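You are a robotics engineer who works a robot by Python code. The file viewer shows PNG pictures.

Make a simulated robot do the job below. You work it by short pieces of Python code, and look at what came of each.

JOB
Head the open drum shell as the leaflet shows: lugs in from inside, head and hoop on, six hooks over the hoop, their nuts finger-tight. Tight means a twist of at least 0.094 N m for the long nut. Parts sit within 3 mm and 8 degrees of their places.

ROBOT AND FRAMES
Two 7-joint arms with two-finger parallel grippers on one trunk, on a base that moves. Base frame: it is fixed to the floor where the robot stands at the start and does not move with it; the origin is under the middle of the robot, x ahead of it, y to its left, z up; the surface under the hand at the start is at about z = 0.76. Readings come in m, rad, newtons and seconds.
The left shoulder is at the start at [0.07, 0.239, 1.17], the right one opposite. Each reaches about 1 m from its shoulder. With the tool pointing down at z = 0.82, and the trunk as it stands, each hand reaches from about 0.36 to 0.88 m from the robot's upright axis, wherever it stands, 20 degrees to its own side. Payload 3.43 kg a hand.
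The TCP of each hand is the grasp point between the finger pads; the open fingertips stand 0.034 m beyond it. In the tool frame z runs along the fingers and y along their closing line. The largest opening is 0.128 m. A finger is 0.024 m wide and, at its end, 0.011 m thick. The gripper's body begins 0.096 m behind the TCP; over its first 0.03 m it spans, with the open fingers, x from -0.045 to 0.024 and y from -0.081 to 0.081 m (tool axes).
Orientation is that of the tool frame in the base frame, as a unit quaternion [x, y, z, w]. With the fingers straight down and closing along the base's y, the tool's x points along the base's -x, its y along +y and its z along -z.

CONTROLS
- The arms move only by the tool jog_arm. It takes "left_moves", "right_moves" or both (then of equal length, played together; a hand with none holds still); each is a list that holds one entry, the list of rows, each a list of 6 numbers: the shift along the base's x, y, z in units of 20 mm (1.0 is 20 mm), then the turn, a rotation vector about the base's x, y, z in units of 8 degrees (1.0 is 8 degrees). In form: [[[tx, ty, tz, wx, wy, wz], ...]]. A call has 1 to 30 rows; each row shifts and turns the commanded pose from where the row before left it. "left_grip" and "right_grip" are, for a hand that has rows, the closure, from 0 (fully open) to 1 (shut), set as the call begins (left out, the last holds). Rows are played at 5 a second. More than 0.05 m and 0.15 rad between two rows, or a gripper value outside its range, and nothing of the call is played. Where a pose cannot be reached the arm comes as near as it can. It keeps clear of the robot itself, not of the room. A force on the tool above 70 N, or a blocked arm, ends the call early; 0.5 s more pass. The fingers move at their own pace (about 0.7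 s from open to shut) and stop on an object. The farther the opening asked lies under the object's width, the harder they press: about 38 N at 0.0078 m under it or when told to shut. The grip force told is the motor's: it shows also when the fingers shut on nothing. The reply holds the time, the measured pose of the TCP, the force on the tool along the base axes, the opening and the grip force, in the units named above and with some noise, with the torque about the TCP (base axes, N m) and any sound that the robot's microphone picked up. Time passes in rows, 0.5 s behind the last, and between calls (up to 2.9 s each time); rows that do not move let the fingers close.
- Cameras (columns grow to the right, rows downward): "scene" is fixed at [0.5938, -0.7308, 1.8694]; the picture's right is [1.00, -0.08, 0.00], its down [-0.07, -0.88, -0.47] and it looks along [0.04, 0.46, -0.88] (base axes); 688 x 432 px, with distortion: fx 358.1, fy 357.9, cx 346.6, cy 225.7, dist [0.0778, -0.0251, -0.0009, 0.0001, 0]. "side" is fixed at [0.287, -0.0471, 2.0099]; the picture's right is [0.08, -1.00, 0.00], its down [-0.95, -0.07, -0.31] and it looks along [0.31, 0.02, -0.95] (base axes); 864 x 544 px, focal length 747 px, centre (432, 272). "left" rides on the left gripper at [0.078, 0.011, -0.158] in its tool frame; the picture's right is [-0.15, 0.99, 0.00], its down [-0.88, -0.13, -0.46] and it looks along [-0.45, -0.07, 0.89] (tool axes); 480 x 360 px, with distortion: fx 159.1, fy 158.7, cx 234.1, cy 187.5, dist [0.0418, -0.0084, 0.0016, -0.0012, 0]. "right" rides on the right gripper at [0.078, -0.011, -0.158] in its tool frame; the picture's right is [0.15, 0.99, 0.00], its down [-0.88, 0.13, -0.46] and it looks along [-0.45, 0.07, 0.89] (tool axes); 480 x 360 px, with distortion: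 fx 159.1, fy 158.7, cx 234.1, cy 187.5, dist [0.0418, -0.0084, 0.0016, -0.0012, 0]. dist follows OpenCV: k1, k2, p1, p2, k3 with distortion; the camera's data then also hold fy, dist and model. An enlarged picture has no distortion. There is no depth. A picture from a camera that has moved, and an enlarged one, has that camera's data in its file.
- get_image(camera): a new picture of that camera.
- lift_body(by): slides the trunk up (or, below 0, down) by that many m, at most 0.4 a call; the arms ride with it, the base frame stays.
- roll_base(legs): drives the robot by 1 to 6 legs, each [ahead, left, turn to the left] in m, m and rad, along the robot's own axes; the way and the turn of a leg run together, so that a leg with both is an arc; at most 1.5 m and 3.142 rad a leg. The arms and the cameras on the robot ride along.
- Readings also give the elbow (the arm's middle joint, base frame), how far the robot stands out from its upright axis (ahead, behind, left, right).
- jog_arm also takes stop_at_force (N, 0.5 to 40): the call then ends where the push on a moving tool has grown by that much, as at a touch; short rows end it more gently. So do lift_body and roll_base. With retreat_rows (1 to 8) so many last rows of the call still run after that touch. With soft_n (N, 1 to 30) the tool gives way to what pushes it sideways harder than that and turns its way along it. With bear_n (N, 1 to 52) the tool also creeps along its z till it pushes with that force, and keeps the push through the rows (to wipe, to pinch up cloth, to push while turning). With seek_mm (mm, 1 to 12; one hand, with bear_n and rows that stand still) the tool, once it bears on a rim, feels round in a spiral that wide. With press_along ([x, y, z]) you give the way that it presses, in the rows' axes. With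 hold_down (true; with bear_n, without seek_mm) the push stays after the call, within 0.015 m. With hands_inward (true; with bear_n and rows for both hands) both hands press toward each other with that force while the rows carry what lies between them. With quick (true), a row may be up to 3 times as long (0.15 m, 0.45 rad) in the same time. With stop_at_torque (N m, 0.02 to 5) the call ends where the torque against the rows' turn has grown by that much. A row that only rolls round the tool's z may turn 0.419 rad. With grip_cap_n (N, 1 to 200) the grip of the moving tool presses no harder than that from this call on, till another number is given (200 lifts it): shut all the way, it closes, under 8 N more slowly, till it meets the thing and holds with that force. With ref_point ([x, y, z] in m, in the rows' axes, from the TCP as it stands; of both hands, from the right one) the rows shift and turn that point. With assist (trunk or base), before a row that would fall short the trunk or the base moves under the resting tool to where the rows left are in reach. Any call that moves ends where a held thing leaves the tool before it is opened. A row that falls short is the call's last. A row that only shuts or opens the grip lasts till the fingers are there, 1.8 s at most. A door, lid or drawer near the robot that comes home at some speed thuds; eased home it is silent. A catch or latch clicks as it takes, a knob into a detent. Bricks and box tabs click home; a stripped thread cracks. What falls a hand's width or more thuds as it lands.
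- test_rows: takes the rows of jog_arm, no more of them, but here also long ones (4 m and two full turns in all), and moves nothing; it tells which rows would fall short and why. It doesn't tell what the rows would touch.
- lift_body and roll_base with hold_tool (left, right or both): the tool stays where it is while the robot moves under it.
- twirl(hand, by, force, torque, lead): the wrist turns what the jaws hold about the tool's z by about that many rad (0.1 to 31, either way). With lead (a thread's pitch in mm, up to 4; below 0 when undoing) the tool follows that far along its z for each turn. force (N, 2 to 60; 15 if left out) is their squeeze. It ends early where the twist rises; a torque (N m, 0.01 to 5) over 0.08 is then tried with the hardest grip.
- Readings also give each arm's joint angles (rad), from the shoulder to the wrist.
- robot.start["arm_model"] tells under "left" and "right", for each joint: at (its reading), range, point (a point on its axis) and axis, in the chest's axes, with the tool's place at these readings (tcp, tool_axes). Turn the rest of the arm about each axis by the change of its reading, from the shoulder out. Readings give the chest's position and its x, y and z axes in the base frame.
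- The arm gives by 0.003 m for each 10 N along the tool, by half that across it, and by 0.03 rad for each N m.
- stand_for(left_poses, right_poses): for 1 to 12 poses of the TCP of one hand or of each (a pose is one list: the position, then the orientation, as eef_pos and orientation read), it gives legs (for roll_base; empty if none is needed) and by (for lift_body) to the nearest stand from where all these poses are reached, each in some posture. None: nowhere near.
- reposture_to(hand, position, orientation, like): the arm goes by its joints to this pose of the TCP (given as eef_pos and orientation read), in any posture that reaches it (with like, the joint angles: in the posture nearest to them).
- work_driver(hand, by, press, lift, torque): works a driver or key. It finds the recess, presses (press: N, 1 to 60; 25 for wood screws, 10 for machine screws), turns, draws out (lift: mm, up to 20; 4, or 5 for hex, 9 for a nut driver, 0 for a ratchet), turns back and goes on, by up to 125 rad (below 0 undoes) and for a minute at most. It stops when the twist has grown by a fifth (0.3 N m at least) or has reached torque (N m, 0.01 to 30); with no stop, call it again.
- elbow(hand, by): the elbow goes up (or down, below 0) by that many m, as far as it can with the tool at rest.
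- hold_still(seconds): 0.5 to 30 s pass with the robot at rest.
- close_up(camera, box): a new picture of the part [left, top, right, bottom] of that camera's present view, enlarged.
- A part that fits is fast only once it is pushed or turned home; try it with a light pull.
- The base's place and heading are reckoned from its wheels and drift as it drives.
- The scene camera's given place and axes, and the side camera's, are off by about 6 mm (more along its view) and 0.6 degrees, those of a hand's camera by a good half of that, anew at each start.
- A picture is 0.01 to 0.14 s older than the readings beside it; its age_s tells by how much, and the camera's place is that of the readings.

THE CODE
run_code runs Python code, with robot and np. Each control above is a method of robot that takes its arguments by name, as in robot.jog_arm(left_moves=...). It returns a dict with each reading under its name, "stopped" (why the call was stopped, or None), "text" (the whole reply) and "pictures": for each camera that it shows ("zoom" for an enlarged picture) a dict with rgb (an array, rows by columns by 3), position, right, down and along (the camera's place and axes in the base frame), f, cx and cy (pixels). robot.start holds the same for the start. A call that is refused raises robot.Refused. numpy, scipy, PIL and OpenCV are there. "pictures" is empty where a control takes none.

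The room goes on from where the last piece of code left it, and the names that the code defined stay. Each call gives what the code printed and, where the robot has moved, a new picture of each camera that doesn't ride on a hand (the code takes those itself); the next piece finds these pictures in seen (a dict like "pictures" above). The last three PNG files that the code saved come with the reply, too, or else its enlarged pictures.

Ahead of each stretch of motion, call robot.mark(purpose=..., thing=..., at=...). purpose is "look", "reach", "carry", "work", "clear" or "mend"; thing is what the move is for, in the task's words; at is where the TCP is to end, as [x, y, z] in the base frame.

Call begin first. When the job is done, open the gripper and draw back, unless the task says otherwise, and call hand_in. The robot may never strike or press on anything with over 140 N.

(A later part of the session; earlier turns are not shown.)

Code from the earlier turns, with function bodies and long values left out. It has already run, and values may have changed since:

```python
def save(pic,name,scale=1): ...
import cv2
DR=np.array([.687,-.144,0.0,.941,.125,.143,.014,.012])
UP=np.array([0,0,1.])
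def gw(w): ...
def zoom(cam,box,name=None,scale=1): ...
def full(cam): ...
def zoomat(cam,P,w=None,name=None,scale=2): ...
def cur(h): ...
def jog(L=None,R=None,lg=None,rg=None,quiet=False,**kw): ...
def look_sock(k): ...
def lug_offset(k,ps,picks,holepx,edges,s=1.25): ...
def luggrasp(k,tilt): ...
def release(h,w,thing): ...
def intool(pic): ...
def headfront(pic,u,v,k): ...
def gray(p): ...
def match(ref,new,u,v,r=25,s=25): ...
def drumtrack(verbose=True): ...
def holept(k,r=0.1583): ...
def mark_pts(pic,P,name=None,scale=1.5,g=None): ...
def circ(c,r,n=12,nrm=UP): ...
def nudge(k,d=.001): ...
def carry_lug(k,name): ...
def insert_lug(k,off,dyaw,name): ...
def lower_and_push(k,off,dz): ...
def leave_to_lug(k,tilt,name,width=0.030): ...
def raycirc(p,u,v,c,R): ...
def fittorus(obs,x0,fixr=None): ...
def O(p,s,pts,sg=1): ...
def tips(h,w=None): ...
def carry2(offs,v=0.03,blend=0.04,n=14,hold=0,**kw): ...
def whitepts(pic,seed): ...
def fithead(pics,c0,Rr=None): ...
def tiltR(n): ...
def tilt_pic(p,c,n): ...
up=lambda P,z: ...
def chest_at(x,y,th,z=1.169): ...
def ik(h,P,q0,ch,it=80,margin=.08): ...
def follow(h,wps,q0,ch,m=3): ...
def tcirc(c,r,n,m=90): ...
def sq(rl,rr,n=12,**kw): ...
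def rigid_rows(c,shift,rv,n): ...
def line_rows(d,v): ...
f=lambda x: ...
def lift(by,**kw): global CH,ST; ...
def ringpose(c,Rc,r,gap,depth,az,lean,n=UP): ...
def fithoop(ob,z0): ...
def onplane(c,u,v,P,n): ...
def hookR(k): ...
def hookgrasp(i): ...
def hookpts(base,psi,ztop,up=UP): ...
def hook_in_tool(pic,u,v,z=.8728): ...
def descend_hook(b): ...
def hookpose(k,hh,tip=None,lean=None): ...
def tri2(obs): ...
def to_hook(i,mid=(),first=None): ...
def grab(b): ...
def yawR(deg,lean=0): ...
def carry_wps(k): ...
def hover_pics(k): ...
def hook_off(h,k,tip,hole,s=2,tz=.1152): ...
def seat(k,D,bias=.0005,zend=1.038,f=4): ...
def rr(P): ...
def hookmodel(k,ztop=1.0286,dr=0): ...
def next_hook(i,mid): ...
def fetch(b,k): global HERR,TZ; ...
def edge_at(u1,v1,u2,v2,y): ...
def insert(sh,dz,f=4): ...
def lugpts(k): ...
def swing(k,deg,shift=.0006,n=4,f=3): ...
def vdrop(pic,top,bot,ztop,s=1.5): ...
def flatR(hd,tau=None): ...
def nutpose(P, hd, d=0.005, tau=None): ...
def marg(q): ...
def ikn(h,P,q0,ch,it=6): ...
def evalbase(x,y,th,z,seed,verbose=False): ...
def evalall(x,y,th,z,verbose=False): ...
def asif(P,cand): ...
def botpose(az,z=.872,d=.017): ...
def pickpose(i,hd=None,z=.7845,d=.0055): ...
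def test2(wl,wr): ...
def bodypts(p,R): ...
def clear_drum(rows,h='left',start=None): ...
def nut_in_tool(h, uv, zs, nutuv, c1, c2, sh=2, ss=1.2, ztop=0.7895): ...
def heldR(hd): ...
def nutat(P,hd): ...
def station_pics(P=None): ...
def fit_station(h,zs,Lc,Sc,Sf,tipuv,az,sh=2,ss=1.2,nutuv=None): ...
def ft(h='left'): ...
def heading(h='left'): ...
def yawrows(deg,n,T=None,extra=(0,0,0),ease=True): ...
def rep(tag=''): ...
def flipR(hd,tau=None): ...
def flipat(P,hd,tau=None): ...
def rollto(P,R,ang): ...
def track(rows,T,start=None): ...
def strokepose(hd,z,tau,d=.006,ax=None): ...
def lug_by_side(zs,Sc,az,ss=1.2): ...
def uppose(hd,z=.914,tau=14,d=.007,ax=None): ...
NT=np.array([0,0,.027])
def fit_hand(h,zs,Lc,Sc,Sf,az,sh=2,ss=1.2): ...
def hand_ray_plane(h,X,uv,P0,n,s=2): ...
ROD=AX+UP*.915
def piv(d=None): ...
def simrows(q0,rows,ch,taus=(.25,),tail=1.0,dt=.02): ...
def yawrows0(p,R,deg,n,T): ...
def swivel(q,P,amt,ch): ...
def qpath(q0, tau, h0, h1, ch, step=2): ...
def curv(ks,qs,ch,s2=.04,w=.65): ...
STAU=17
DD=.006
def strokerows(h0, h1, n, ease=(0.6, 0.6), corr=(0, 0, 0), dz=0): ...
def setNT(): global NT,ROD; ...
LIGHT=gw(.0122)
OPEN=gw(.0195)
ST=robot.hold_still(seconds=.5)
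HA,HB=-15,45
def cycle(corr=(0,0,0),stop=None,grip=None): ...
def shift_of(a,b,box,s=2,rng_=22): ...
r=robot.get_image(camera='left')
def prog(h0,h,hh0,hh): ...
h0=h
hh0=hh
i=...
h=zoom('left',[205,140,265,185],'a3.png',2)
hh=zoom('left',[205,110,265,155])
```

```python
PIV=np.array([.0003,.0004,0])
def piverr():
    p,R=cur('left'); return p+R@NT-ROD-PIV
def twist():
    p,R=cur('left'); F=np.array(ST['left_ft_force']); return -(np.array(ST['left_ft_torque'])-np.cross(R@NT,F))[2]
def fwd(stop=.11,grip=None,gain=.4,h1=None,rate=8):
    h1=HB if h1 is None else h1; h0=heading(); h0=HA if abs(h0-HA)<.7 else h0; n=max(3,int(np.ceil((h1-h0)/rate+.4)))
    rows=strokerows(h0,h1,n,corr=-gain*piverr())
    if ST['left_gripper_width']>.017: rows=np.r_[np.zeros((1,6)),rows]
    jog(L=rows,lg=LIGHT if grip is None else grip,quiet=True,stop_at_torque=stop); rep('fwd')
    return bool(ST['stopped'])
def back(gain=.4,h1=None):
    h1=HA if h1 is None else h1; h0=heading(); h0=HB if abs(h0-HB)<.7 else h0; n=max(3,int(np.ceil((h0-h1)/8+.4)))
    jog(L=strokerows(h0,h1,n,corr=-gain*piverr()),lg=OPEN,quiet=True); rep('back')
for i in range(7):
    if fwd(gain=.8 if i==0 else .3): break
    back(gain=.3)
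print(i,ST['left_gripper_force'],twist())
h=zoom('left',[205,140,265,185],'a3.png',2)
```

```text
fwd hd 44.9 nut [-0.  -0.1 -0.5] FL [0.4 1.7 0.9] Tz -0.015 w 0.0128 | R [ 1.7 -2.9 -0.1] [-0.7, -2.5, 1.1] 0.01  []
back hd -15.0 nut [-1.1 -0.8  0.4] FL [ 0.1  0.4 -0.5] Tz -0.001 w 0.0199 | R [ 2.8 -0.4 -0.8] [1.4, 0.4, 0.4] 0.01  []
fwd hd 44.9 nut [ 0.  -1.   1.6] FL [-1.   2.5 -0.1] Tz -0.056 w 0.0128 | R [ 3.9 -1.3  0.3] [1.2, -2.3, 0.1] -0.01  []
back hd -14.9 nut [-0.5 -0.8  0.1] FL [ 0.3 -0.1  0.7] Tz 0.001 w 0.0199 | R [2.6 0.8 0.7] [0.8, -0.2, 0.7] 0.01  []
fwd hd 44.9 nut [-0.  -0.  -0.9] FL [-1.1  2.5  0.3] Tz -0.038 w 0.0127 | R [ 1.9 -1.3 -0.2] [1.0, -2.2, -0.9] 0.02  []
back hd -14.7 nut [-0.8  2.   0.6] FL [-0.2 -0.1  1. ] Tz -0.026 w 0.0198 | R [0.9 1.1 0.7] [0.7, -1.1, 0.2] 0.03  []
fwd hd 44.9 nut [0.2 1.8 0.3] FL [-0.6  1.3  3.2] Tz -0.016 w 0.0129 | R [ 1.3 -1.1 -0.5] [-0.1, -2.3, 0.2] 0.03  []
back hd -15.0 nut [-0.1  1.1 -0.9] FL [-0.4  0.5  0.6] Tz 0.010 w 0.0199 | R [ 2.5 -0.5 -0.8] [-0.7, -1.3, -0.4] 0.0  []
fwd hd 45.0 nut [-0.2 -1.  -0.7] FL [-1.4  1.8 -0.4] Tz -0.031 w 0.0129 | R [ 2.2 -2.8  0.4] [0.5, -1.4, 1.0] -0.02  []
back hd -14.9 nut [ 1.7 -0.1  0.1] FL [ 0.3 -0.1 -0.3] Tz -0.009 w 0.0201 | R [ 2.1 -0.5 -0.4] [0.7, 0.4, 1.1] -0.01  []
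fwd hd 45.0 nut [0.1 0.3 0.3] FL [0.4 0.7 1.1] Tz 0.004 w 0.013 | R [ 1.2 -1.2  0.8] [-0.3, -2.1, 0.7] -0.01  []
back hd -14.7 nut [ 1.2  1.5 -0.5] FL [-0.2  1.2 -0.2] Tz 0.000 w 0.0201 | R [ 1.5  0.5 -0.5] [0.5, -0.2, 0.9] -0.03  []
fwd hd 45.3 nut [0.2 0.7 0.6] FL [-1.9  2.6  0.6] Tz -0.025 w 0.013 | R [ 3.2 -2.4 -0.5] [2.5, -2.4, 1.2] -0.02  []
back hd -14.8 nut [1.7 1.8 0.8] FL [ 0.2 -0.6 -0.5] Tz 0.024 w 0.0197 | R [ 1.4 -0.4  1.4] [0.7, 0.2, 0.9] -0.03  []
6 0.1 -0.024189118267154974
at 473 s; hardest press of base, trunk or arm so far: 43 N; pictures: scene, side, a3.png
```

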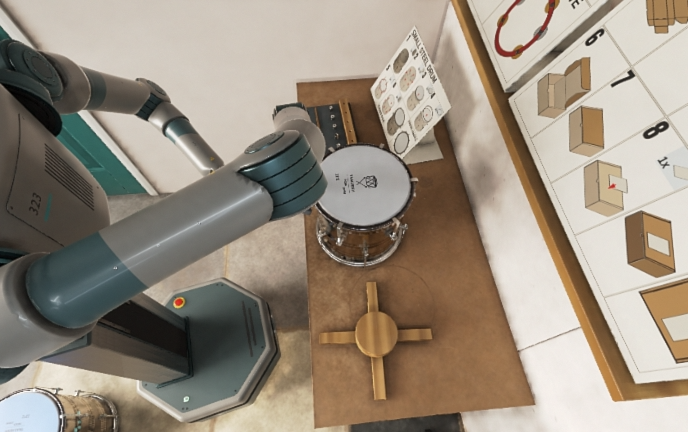

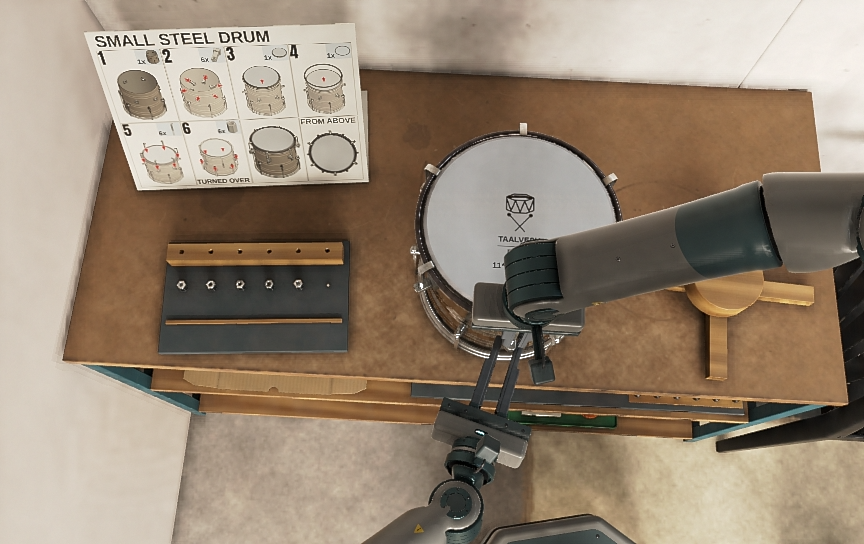

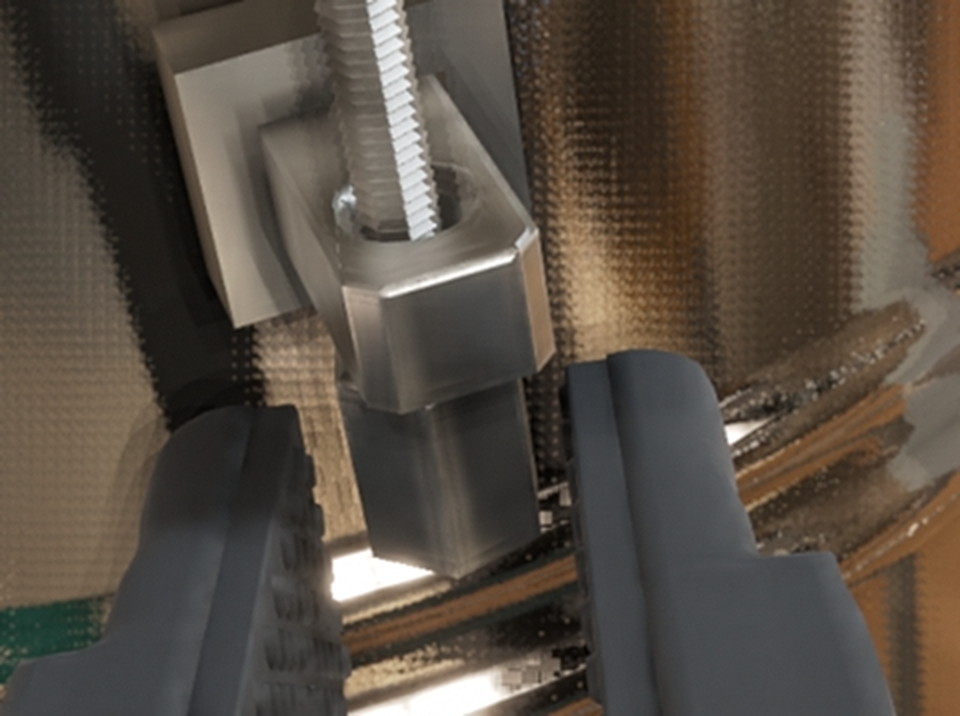

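```python
PIV=np.array([.0005,.0008,0])
for i in range(5):
    if fwd(gain=.25): break
    back(gain=.25)
print(i,ST['left_gripper_force'],twist())
h=zoom('left',[205,140,265,185],'a3.png',2); z1=zoomat('side',[DR[0],DR[1],1.0],w=330,name='a1.png',scale=1.5)
```

```text
fwd hd 45.1 nut [0.2 0.1 1.1] FL [0.9 1.7 0.5] Tz 0.005 w 0.0127 | R [ 1.3 -2.4  0.5] [-0.3, -2.6, 1.1] 0.02  []
back hd -15.1 nut [ 0.9  1.  -0.1] FL [ 0.1 -0.4 -0.4] Tz -0.030 w 0.0197 | R [ 3.4 -1.8  0.3] [1.0, -0.6, 0.4] -0.02  []
fwd hd 45.1 nut [-0.2  0.4 -0.2] FL [-1.   1.9  0.7] Tz -0.025 w 0.0129 | R [ 1.2 -2.  -0.5] [1.5, -2.3, -0.1] -0.01  []
back hd -15.2 nut [-0.   1.6 -0.4] FL [-0.1  0.6 -0.2] Tz -0.015 w 0.0201 | R [ 2.3 -0.7  0. ] [0.8, -1.6, 0.5] 0.05  []
fwd hd 45.2 nut [-0.3  0.7  1. ] FL [-1.2  2.7 -0.8] Tz 0.016 w 0.013 | R [ 2.8 -1.9  0.2] [1.6, -2.5, 1.0] 0.01  []
back hd -14.8 nut [1.6 0.1 0.6] FL [-0.2 -0.3  0. ] Tz 0.019 w 0.02 | R [ 2.5  0.3 -0.6] [-1.6, 0.0, 0.0] -0.01  []
fwd hd 44.9 nut [0.3 0.3 1.4] FL [1.  2.2 1.7] Tz -0.003 w 0.0127 | R [ 2.9 -1.4 -0.2] [0.8, -2.7, 0.3] 0.05  []
back hd -15.1 nut [ 0.5  1.8 -0.7] FL [-0.1  0.2  0.6] Tz 0.026 w 0.0199 | R [ 1.9  0.4 -0.5] [0.0, 0.2, 0.1] 0.02  []
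fwd hd 45.3 nut [ 1.9 -0.1 -1. ] FL [-0.8  1.6  0. ] Tz -0.035 w 0.013 | R [ 2.  -1.4  0.5] [0.6, -1.2, 0.0] 0.02  []
back hd -14.8 nut [ 0.2  1.1 -0.8] FL [-0.3 -0.1  0.5] Tz -0.005 w 0.0201 | R [ 2.4 -0.9  0. ] [0.8, -1.0, -0.2] -0.03  []
4 0.1 0.005353563968465405
at 497 s; hardest press of base, trunk or arm so far: 43 N; pictures: scene, side, a3.png, a1.png
```

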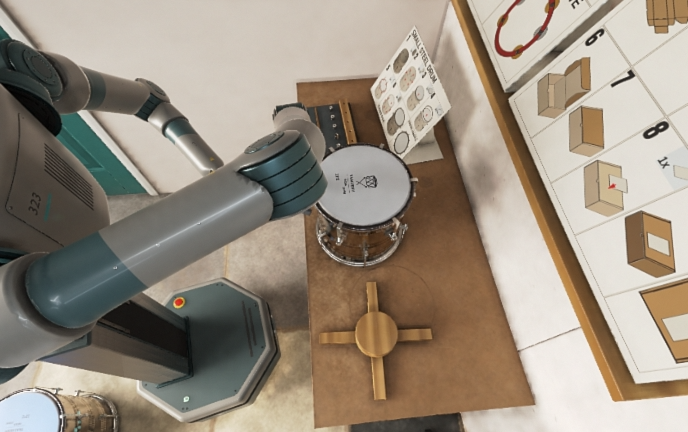

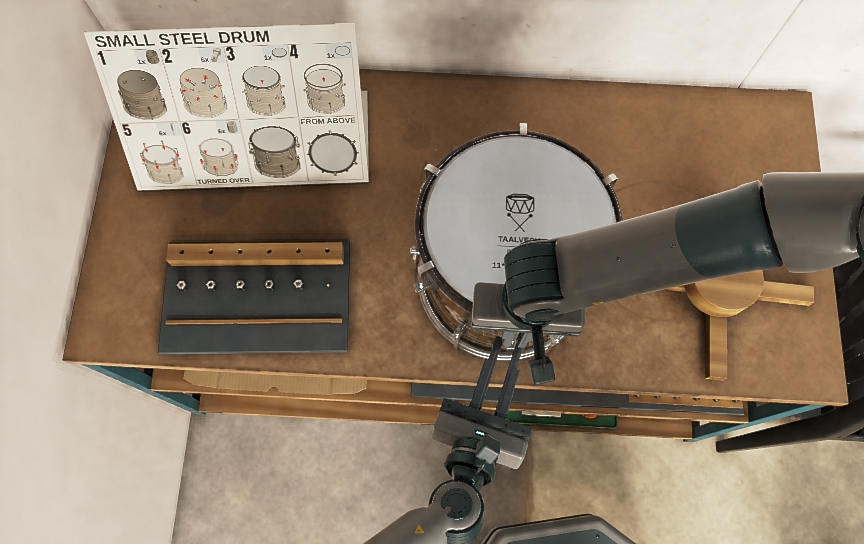

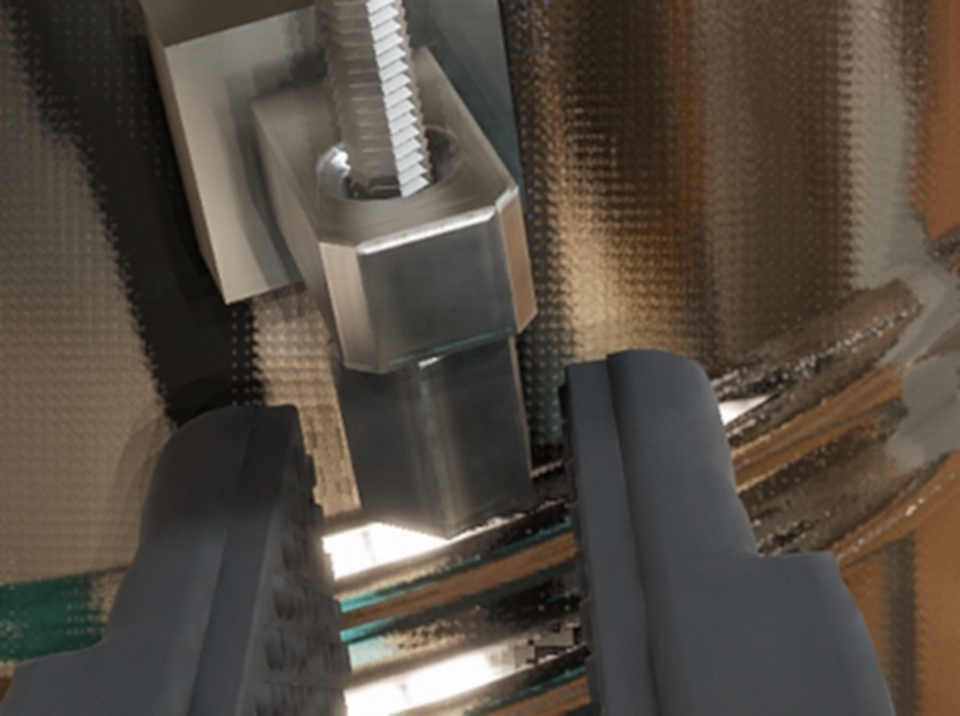

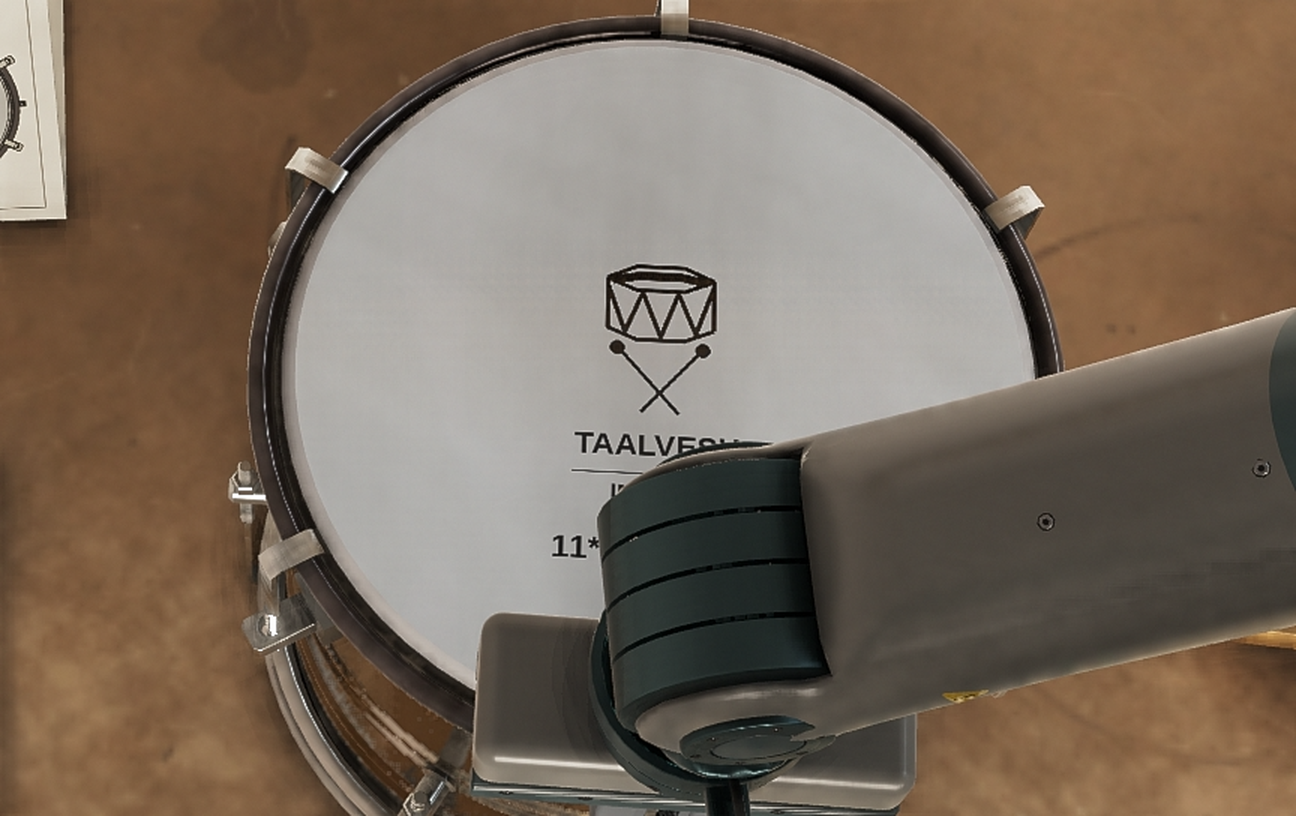

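```python
hr=zoom('right',[215,140,265,177.5],'a2.png',2); zs=zoomat('side',ROD,w=60,name='a1.png',scale=1.2)
z5=zoomat('scene',holept(5)+UP*.04,w=50,name='a3.png',scale=1.5)
```

```text
at 497 s; hardest press of base, trunk or arm so far: 43 N; pictures: a2.png, a1.png, a3.png
```

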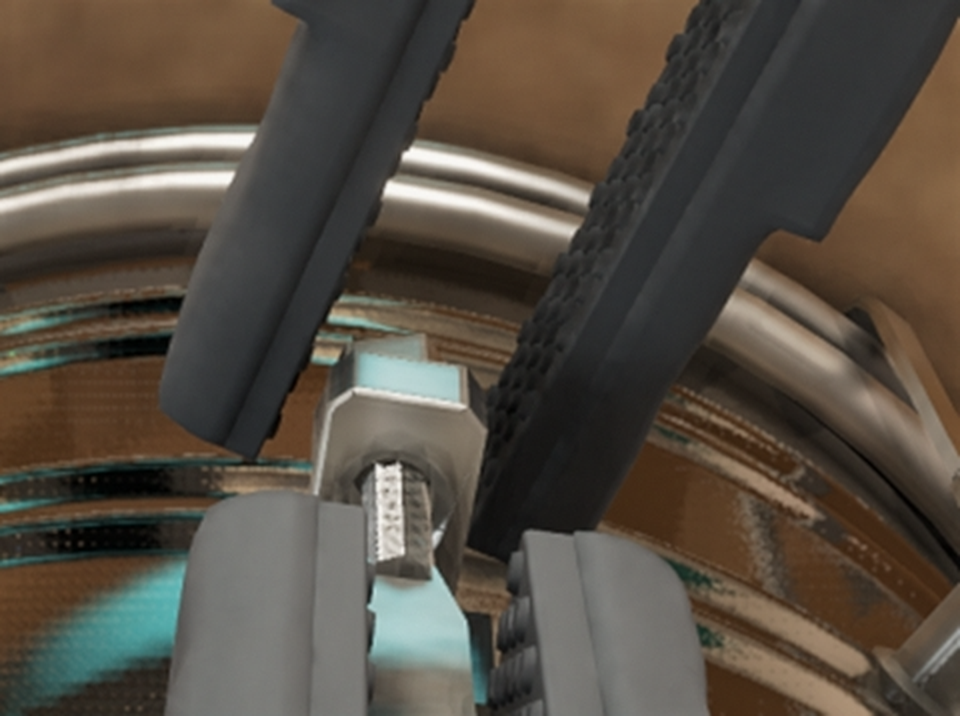

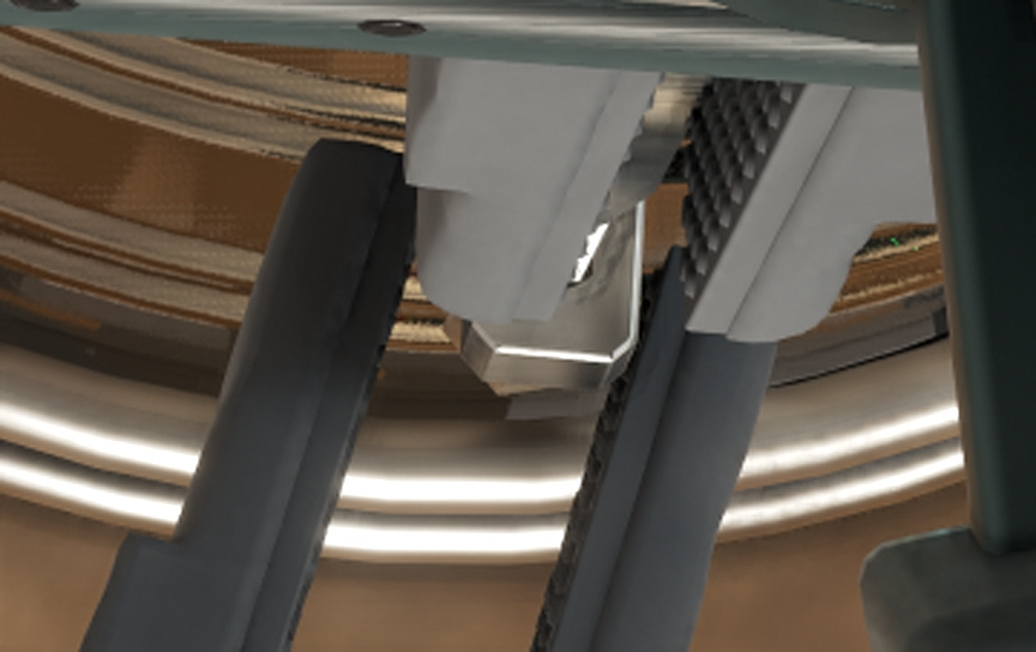

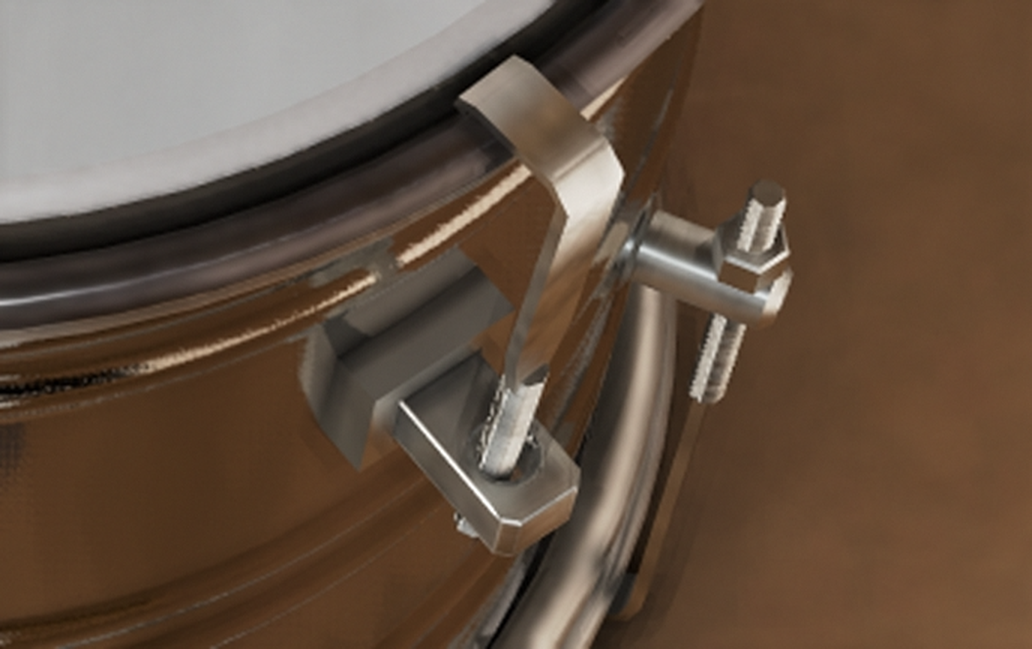

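```python
ZC=.9155; setNT()
for i in range(4):
    if fwd(gain=.25): break
    back(gain=.25)
print(i,ST['left_gripper_force'],twist())
h=zoom('left',[205,140,265,185],'a3.png',2)
```

```text
fwd hd 45.3 nut [ 0.7  0.9 -2. ] FL [-1.1  1.5  0.3] Tz -0.009 w 0.0129 | R [ 2.1 -0.1 -0.1] [0.6, -1.3, 0.6] 0.04  []
back hd -15.0 nut [ 1.5  1.2 -1.2] FL [-0.4 -0.1 -0.3] Tz 0.015 w 0.02 | R [ 2.   0.3 -0.1] [1.1, -1.5, 0.2] -0.04  []
fwd hd 45.2 nut [-0.2 -0.2 -0.2] FL [-1.3  1.2  0.4] Tz -0.017 w 0.013 | R [ 2.   0.2 -0.1] [1.4, 0.2, -0.5] 0.1  []
back hd -14.8 nut [1.9 0.8 0.6] FL [-0.3 -0.1 -0.4] Tz -0.015 w 0.0189 | R [ 2.   0.2 -0.1] [1.1, -1.7, -1.3] -0.03  []
fwd hd 45.1 nut [-0.1 -0.6 -0.9] FL [1.  0.6 0.7] Tz -0.042 w 0.0138 | R [ 1.   0.2 -0.4] [0.5, 1.1, -0.2] 0.09  []
back hd -14.9 nut [ 0.  -0.1 -1.8] FL [-0.5 -0.7 -0.7] Tz 0.012 w 0.0195 | R [ 1.   0.1 -0.4] [0.9, -0.8, -1.1] 0.0  []
fwd hd 44.9 nut [-0.5  0.7 -1.2] FL [-2.4 -0.6  0.4] Tz -0.034 w 0.0142 | R [ 1.   0.5 -0.5] [0.6, 1.7, -0.7] 0.08  []
back hd -14.9 nut [-0.1  3.2  0.7] FL [-0.2 -0.1  0.7] Tz 0.014 w 0.0191 | R [ 1.   0.5 -0.5] [0.8, 0.5, -0.6] 0.02  []
3 0.1 -0.01396144702234564
at 517 s; hardest press of base, trunk or arm so far: 43 N; pictures: scene, side, a3.png
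```

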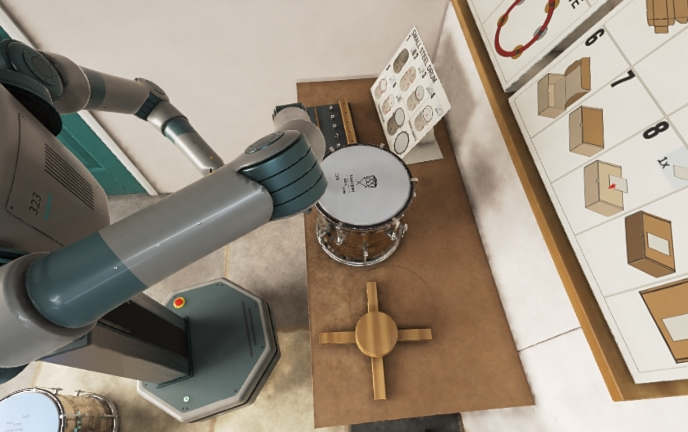

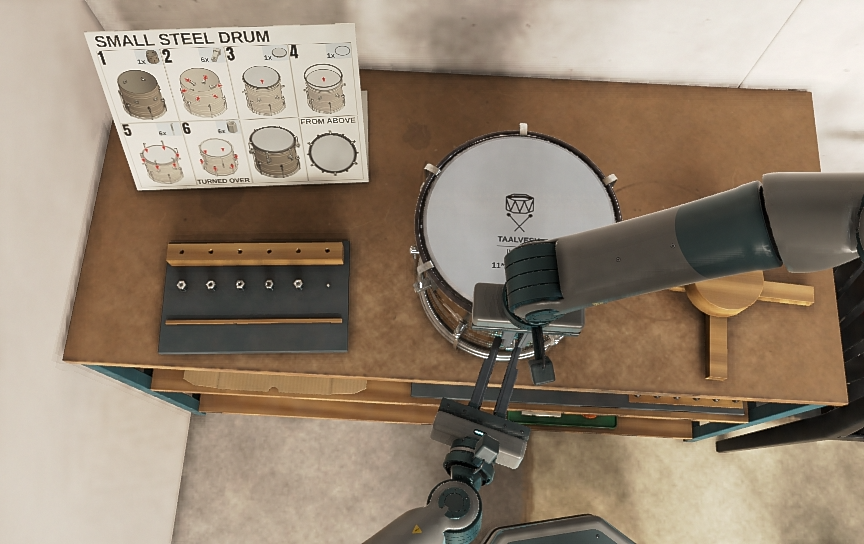

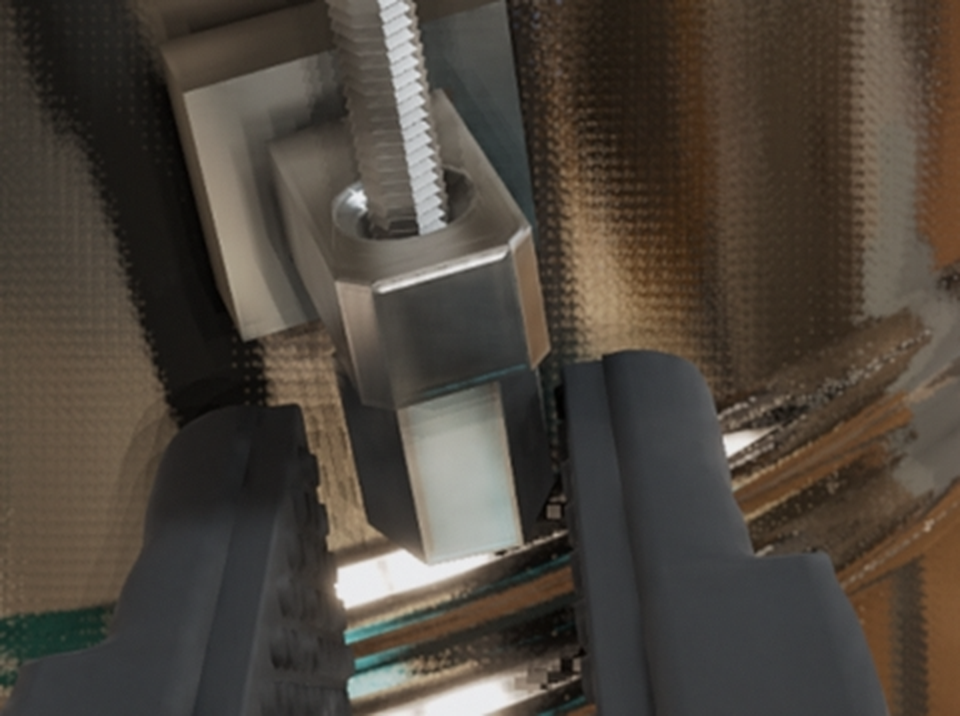

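```python
z5b=zoomat('scene',holept(5)+UP*.04,w=50,name='a3.png',scale=1.5)
print('claw5',shift_of(z5,z5b,(470,60,600,200),s=1.5),'lug5',shift_of(z5,z5b,(400,400,570,550),s=1.5),'hoop',shift_of(z5,z5b,(100,150,400,330),s=1.5),'botlug',shift_of(z5,z5b,(700,180,795,330),s=1.5))
z0=zoomat('scene',holept(0)+UP*.05,w=50,name='a2.png',scale=1.5)
```

```text
claw5 (-5.5, -1.0, 1.0) lug5 (-6.5, -1.5, 0.98) hoop (-3.0, -3.5, 1.0) botlug (-3.5, 0.5, 0.99)
at 517 s; hardest press of base, trunk or arm so far: 43 N; pictures: a3.png, a2.png
```

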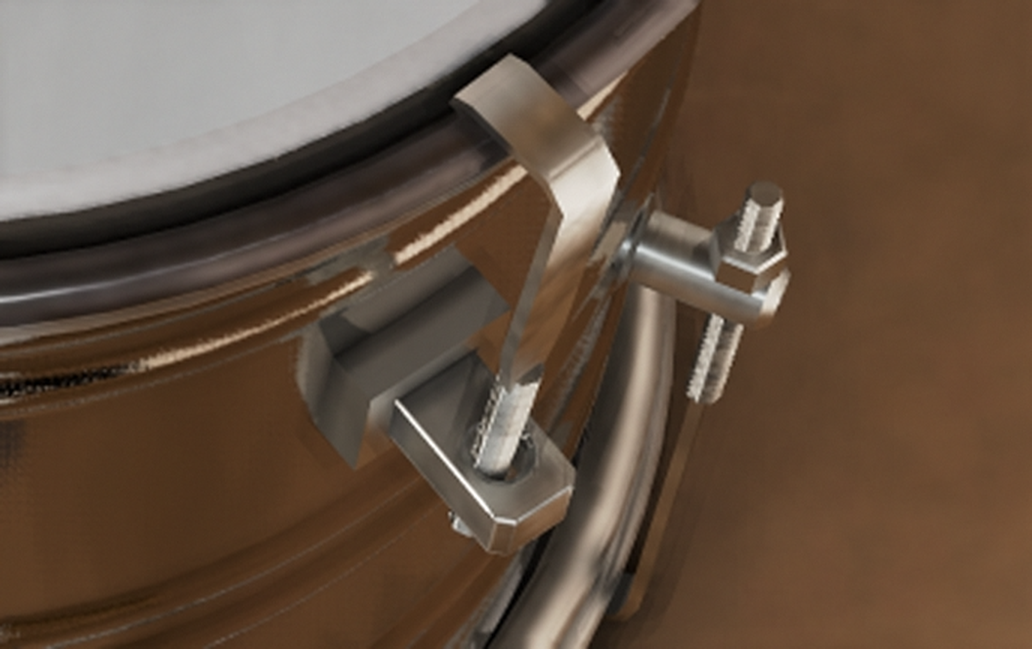

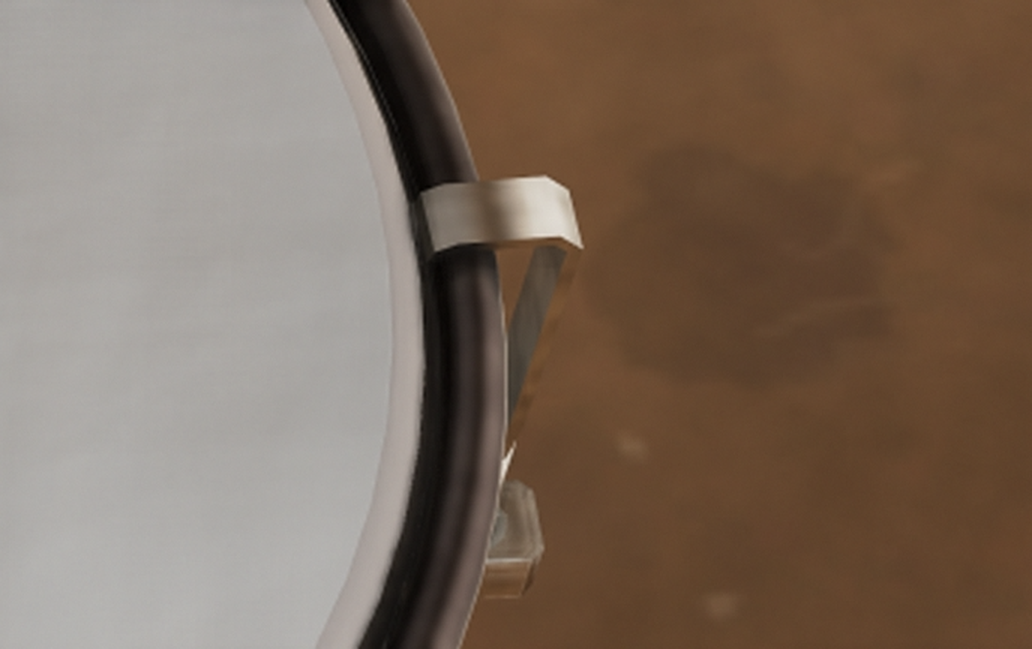

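```python
FIRM=gw(.009)
def tstep(deg,n=3,corr=(0,0,0),pre=0,grip=None):
    rows=yawrows(deg,n,extra=corr,ease=False)
    jog(L=np.r_[np.zeros((pre,6)),rows,np.zeros((2,6))],lg=FIRM if grip is None else grip,stop_at_torque=.35,quiet=True)
    p,R=cur('left'); F=np.array(ST.get('left_mean force',ST['left_ft_force'])); T=-(np.array(ST['left_ft_torque'])-np.cross(R@NT,F))[2]
    print('hd %.1f twist L %.3f R %.3f'%(heading(),T,ST['right_ft_torque'][2]),'F',F,ST.get('right_mean force'),'w',ST['left_gripper_width'],ST['left_gripper_force'],ST['stopped'] or '',[l for l in ST['text'].split('\n') if any(k in l for k in('sound','heard','click','crack'))])
    return T
robot.mark(purpose='work',thing='long nut',at=uppose(45,z=ZC,tau=STAU,d=DD)[0].tolist())
jog(L=[np.r_[np.array([0,-.0015,0])/.02,0,0,0]],quiet=True)
for i in range(4):
    T=tstep(15,pre=2 if i==0 else 0)
    if T>.16: break
h=zoom('left',[205,140,265,185],'a3.png',2); z5c=zoomat('scene',holept(5)+UP*.04,w=50)
print('claw5',shift_of(z5b,z5c,(470,60,600,200),s=1.5),'lug5',shift_of(z5b,z5c,(400,400,570,550),s=1.5))
```

```text
hd -0.2 twist L 0.106 R 0.070 F [1.15 0.23 2.81] [0.92, 1.59, -0.82] w 0.0138 23.2  []
hd 15.1 twist L 0.027 R 0.090 F [-1.42  1.8   0.58] [1.32, 0.8, -1.07] w 0.0138 22.7  []
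hd 30.2 twist L 0.092 R 0.060 F [-2.    2.37  0.97] [1.45, 0.42, -1.28] w 0.0138 23.5  []
hd 45.2 twist L 0.110 R 0.070 F [-1.6   4.23  1.54] [0.34, 0.3, -1.45] w 0.0138 24.2  []
claw5 (0.5, 0.0, 1.0) lug5 (0.0, 0.0, 0.99)
at 523 s; hardest press of base, trunk or arm so far: 43 N; pictures: scene, side, a3.png
```

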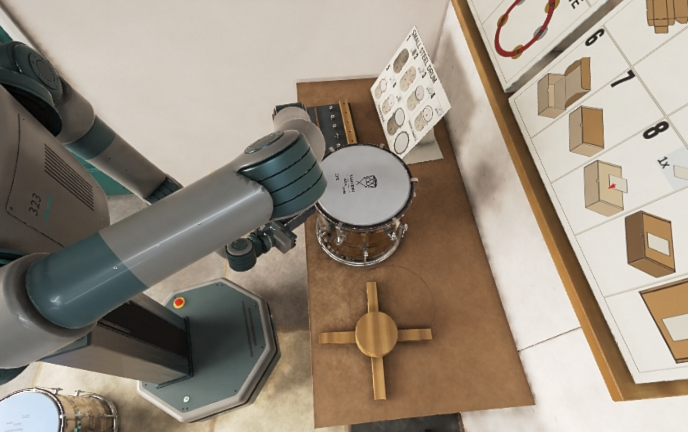

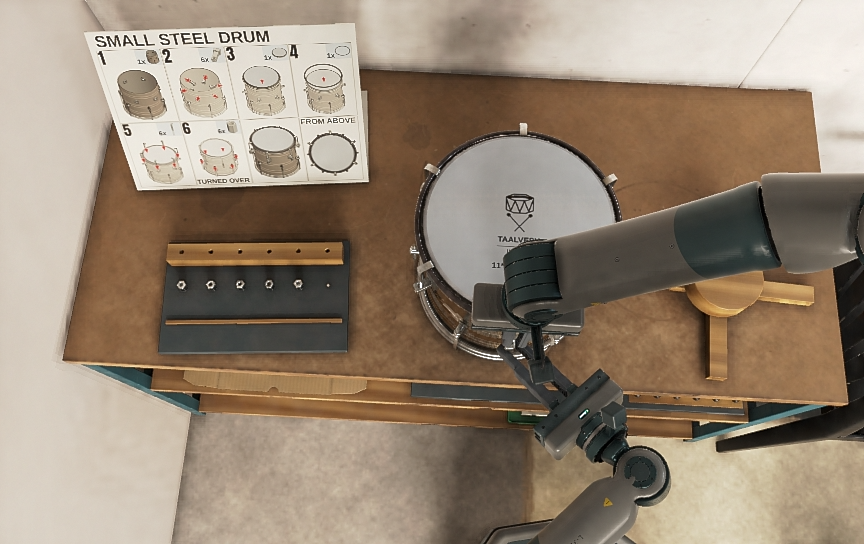

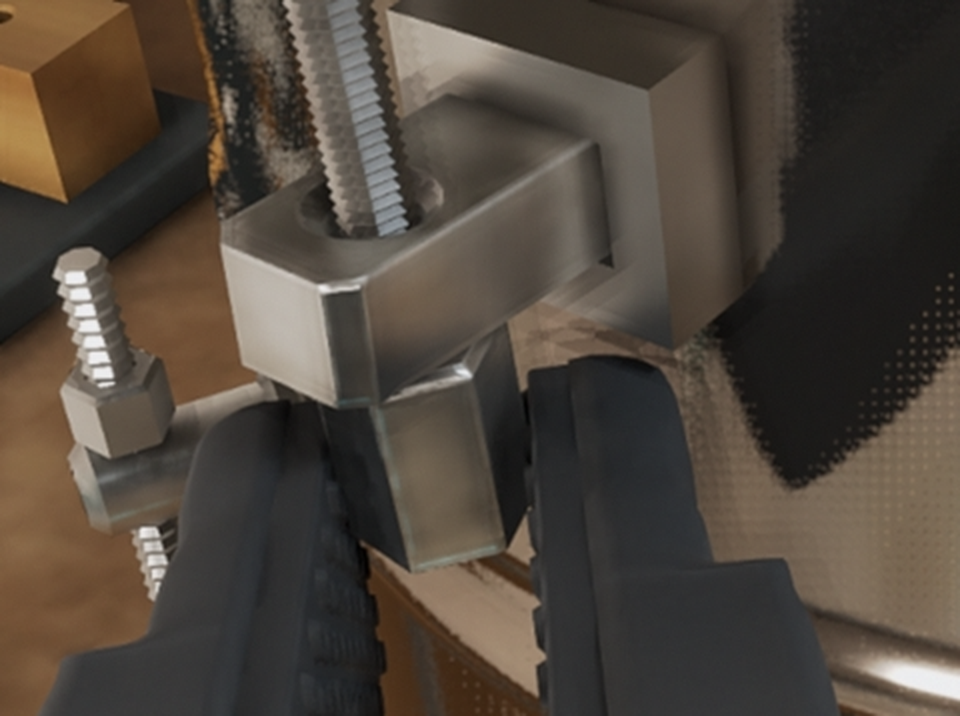

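```python
back(gain=.5); hA=zoom('left',[205,140,265,185],'a2.png',2)
for i in range(3):
    T=tstep(20,n=4,pre=2 if i==0 else 0)
    if T>.17: break
h=zoom('left',[205,140,265,185],'a3.png',2); z5c=zoomat('scene',holept(5)+UP*.04,w=50); z0c=zoomat('scene',holept(0)+UP*.05,w=50)
print('claw5',shift_of(z5b,z5c,(470,60,600,200),s=1.5),'lug5',shift_of(z5b,z5c,(400,400,570,550),s=1.5),'claw0',shift_of(z0,z0c,(420,170,590,260),s=1.5),'lug0',shift_of(z0,z0c,(480,470,550,600),s=1.5))
```

```text
back hd -14.9 nut [ 2.7 -0.2 -0. ] FL [-0.1  0.  -0.5] Tz 0.011 w 0.0201 | R [ 1.   0.1 -0.6] [0.4, -1.4, -0.2] -0.01  []
hd 4.6 twist L 0.092 R 0.080 F [-1.27  2.58  0.23] [1.27, -1.02, -1.16] w 0.014 21.8  []
hd 25.0 twist L 0.127 R 0.080 F [-0.15  3.53  0.8 ] [1.01, -0.25, -1.05] w 0.0141 22.1  []
hd 45.2 twist L 0.048 R 0.080 F [-1.14  3.53  0.66] [0.87, -0.3, -1.2] w 0.0141 22.3  []
claw5 (1.0, -0.5, 1.0) lug5 (0.0, 0.0, 0.99) claw0 (0.0, -1.5, 1.0) lug0 (0.0, 0.0, 0.99)
at 530 s; hardest press of base, trunk or arm so far: 43 N; pictures: scene, side, a2.png, a3.png
```

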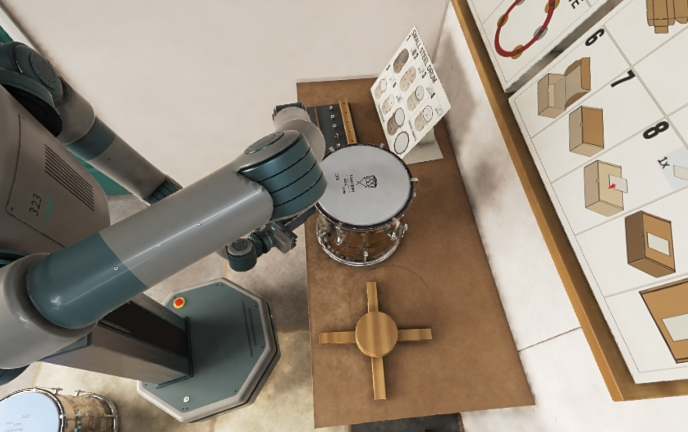

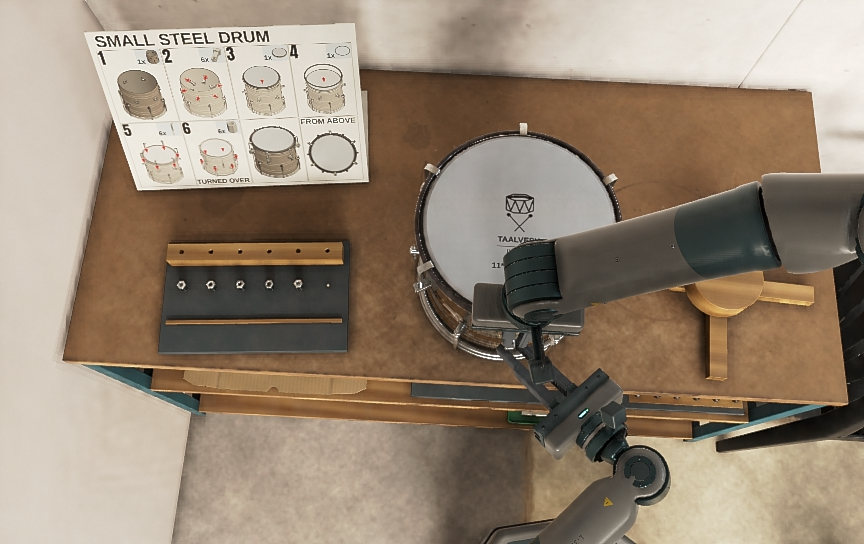

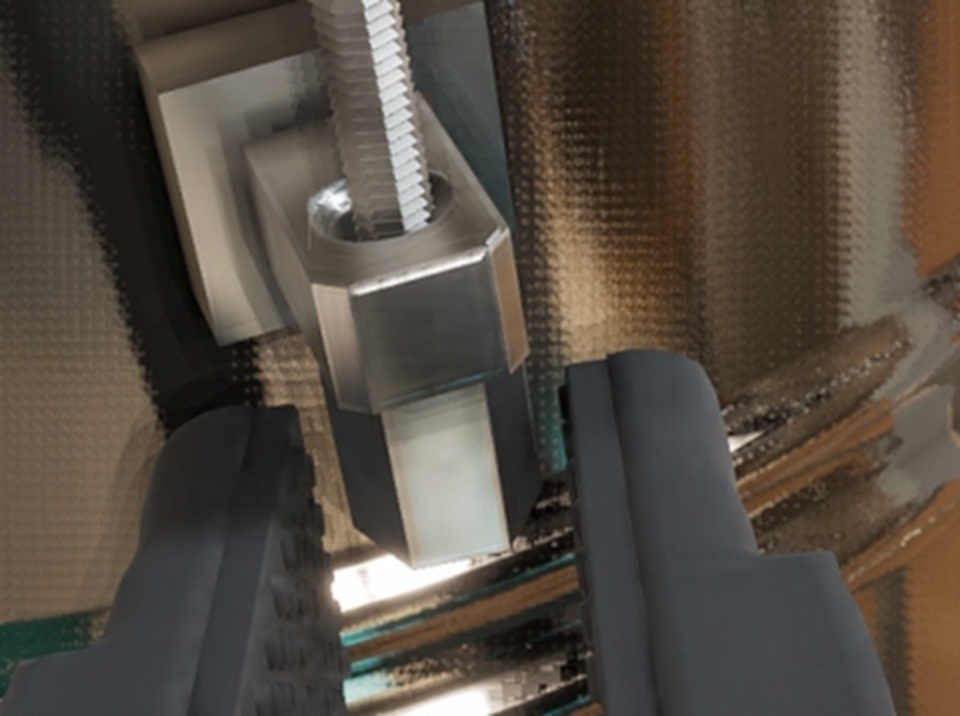

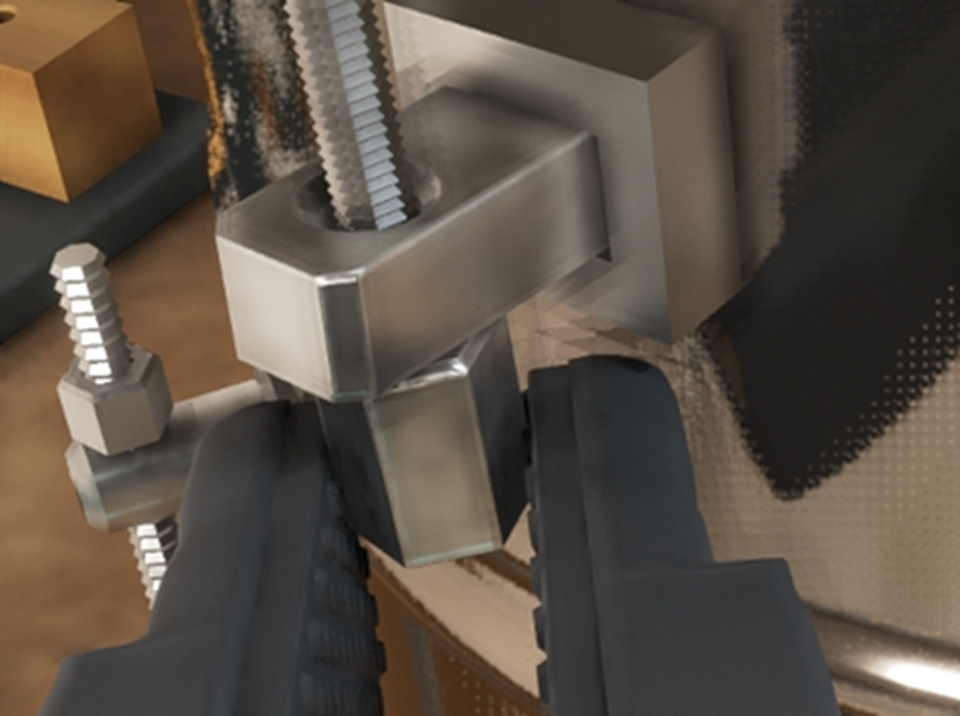

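```python
zs=zoomat('side',[.531,-.147,.945],w=100,name='a.png',scale=1.2)
zl=zoom('left',[190,140,290,215],'b.png',2)
f=robot.get_image(camera='side'); save(f['pictures']['side'],'c.png',1.5)
print(z5b['cam'] if 'z5b' in globals() else None, z0.keys())
```

```text
scene dict_keys(['position', 'right', 'down', 'along', 'f', 'cx', 'cy', 'age_s', 'rgb', 'ep', 'cam', 'st'])
at 530 s; hardest press of base, trunk or arm so far: 43 N; pictures: a.png, b.png, c.png
```

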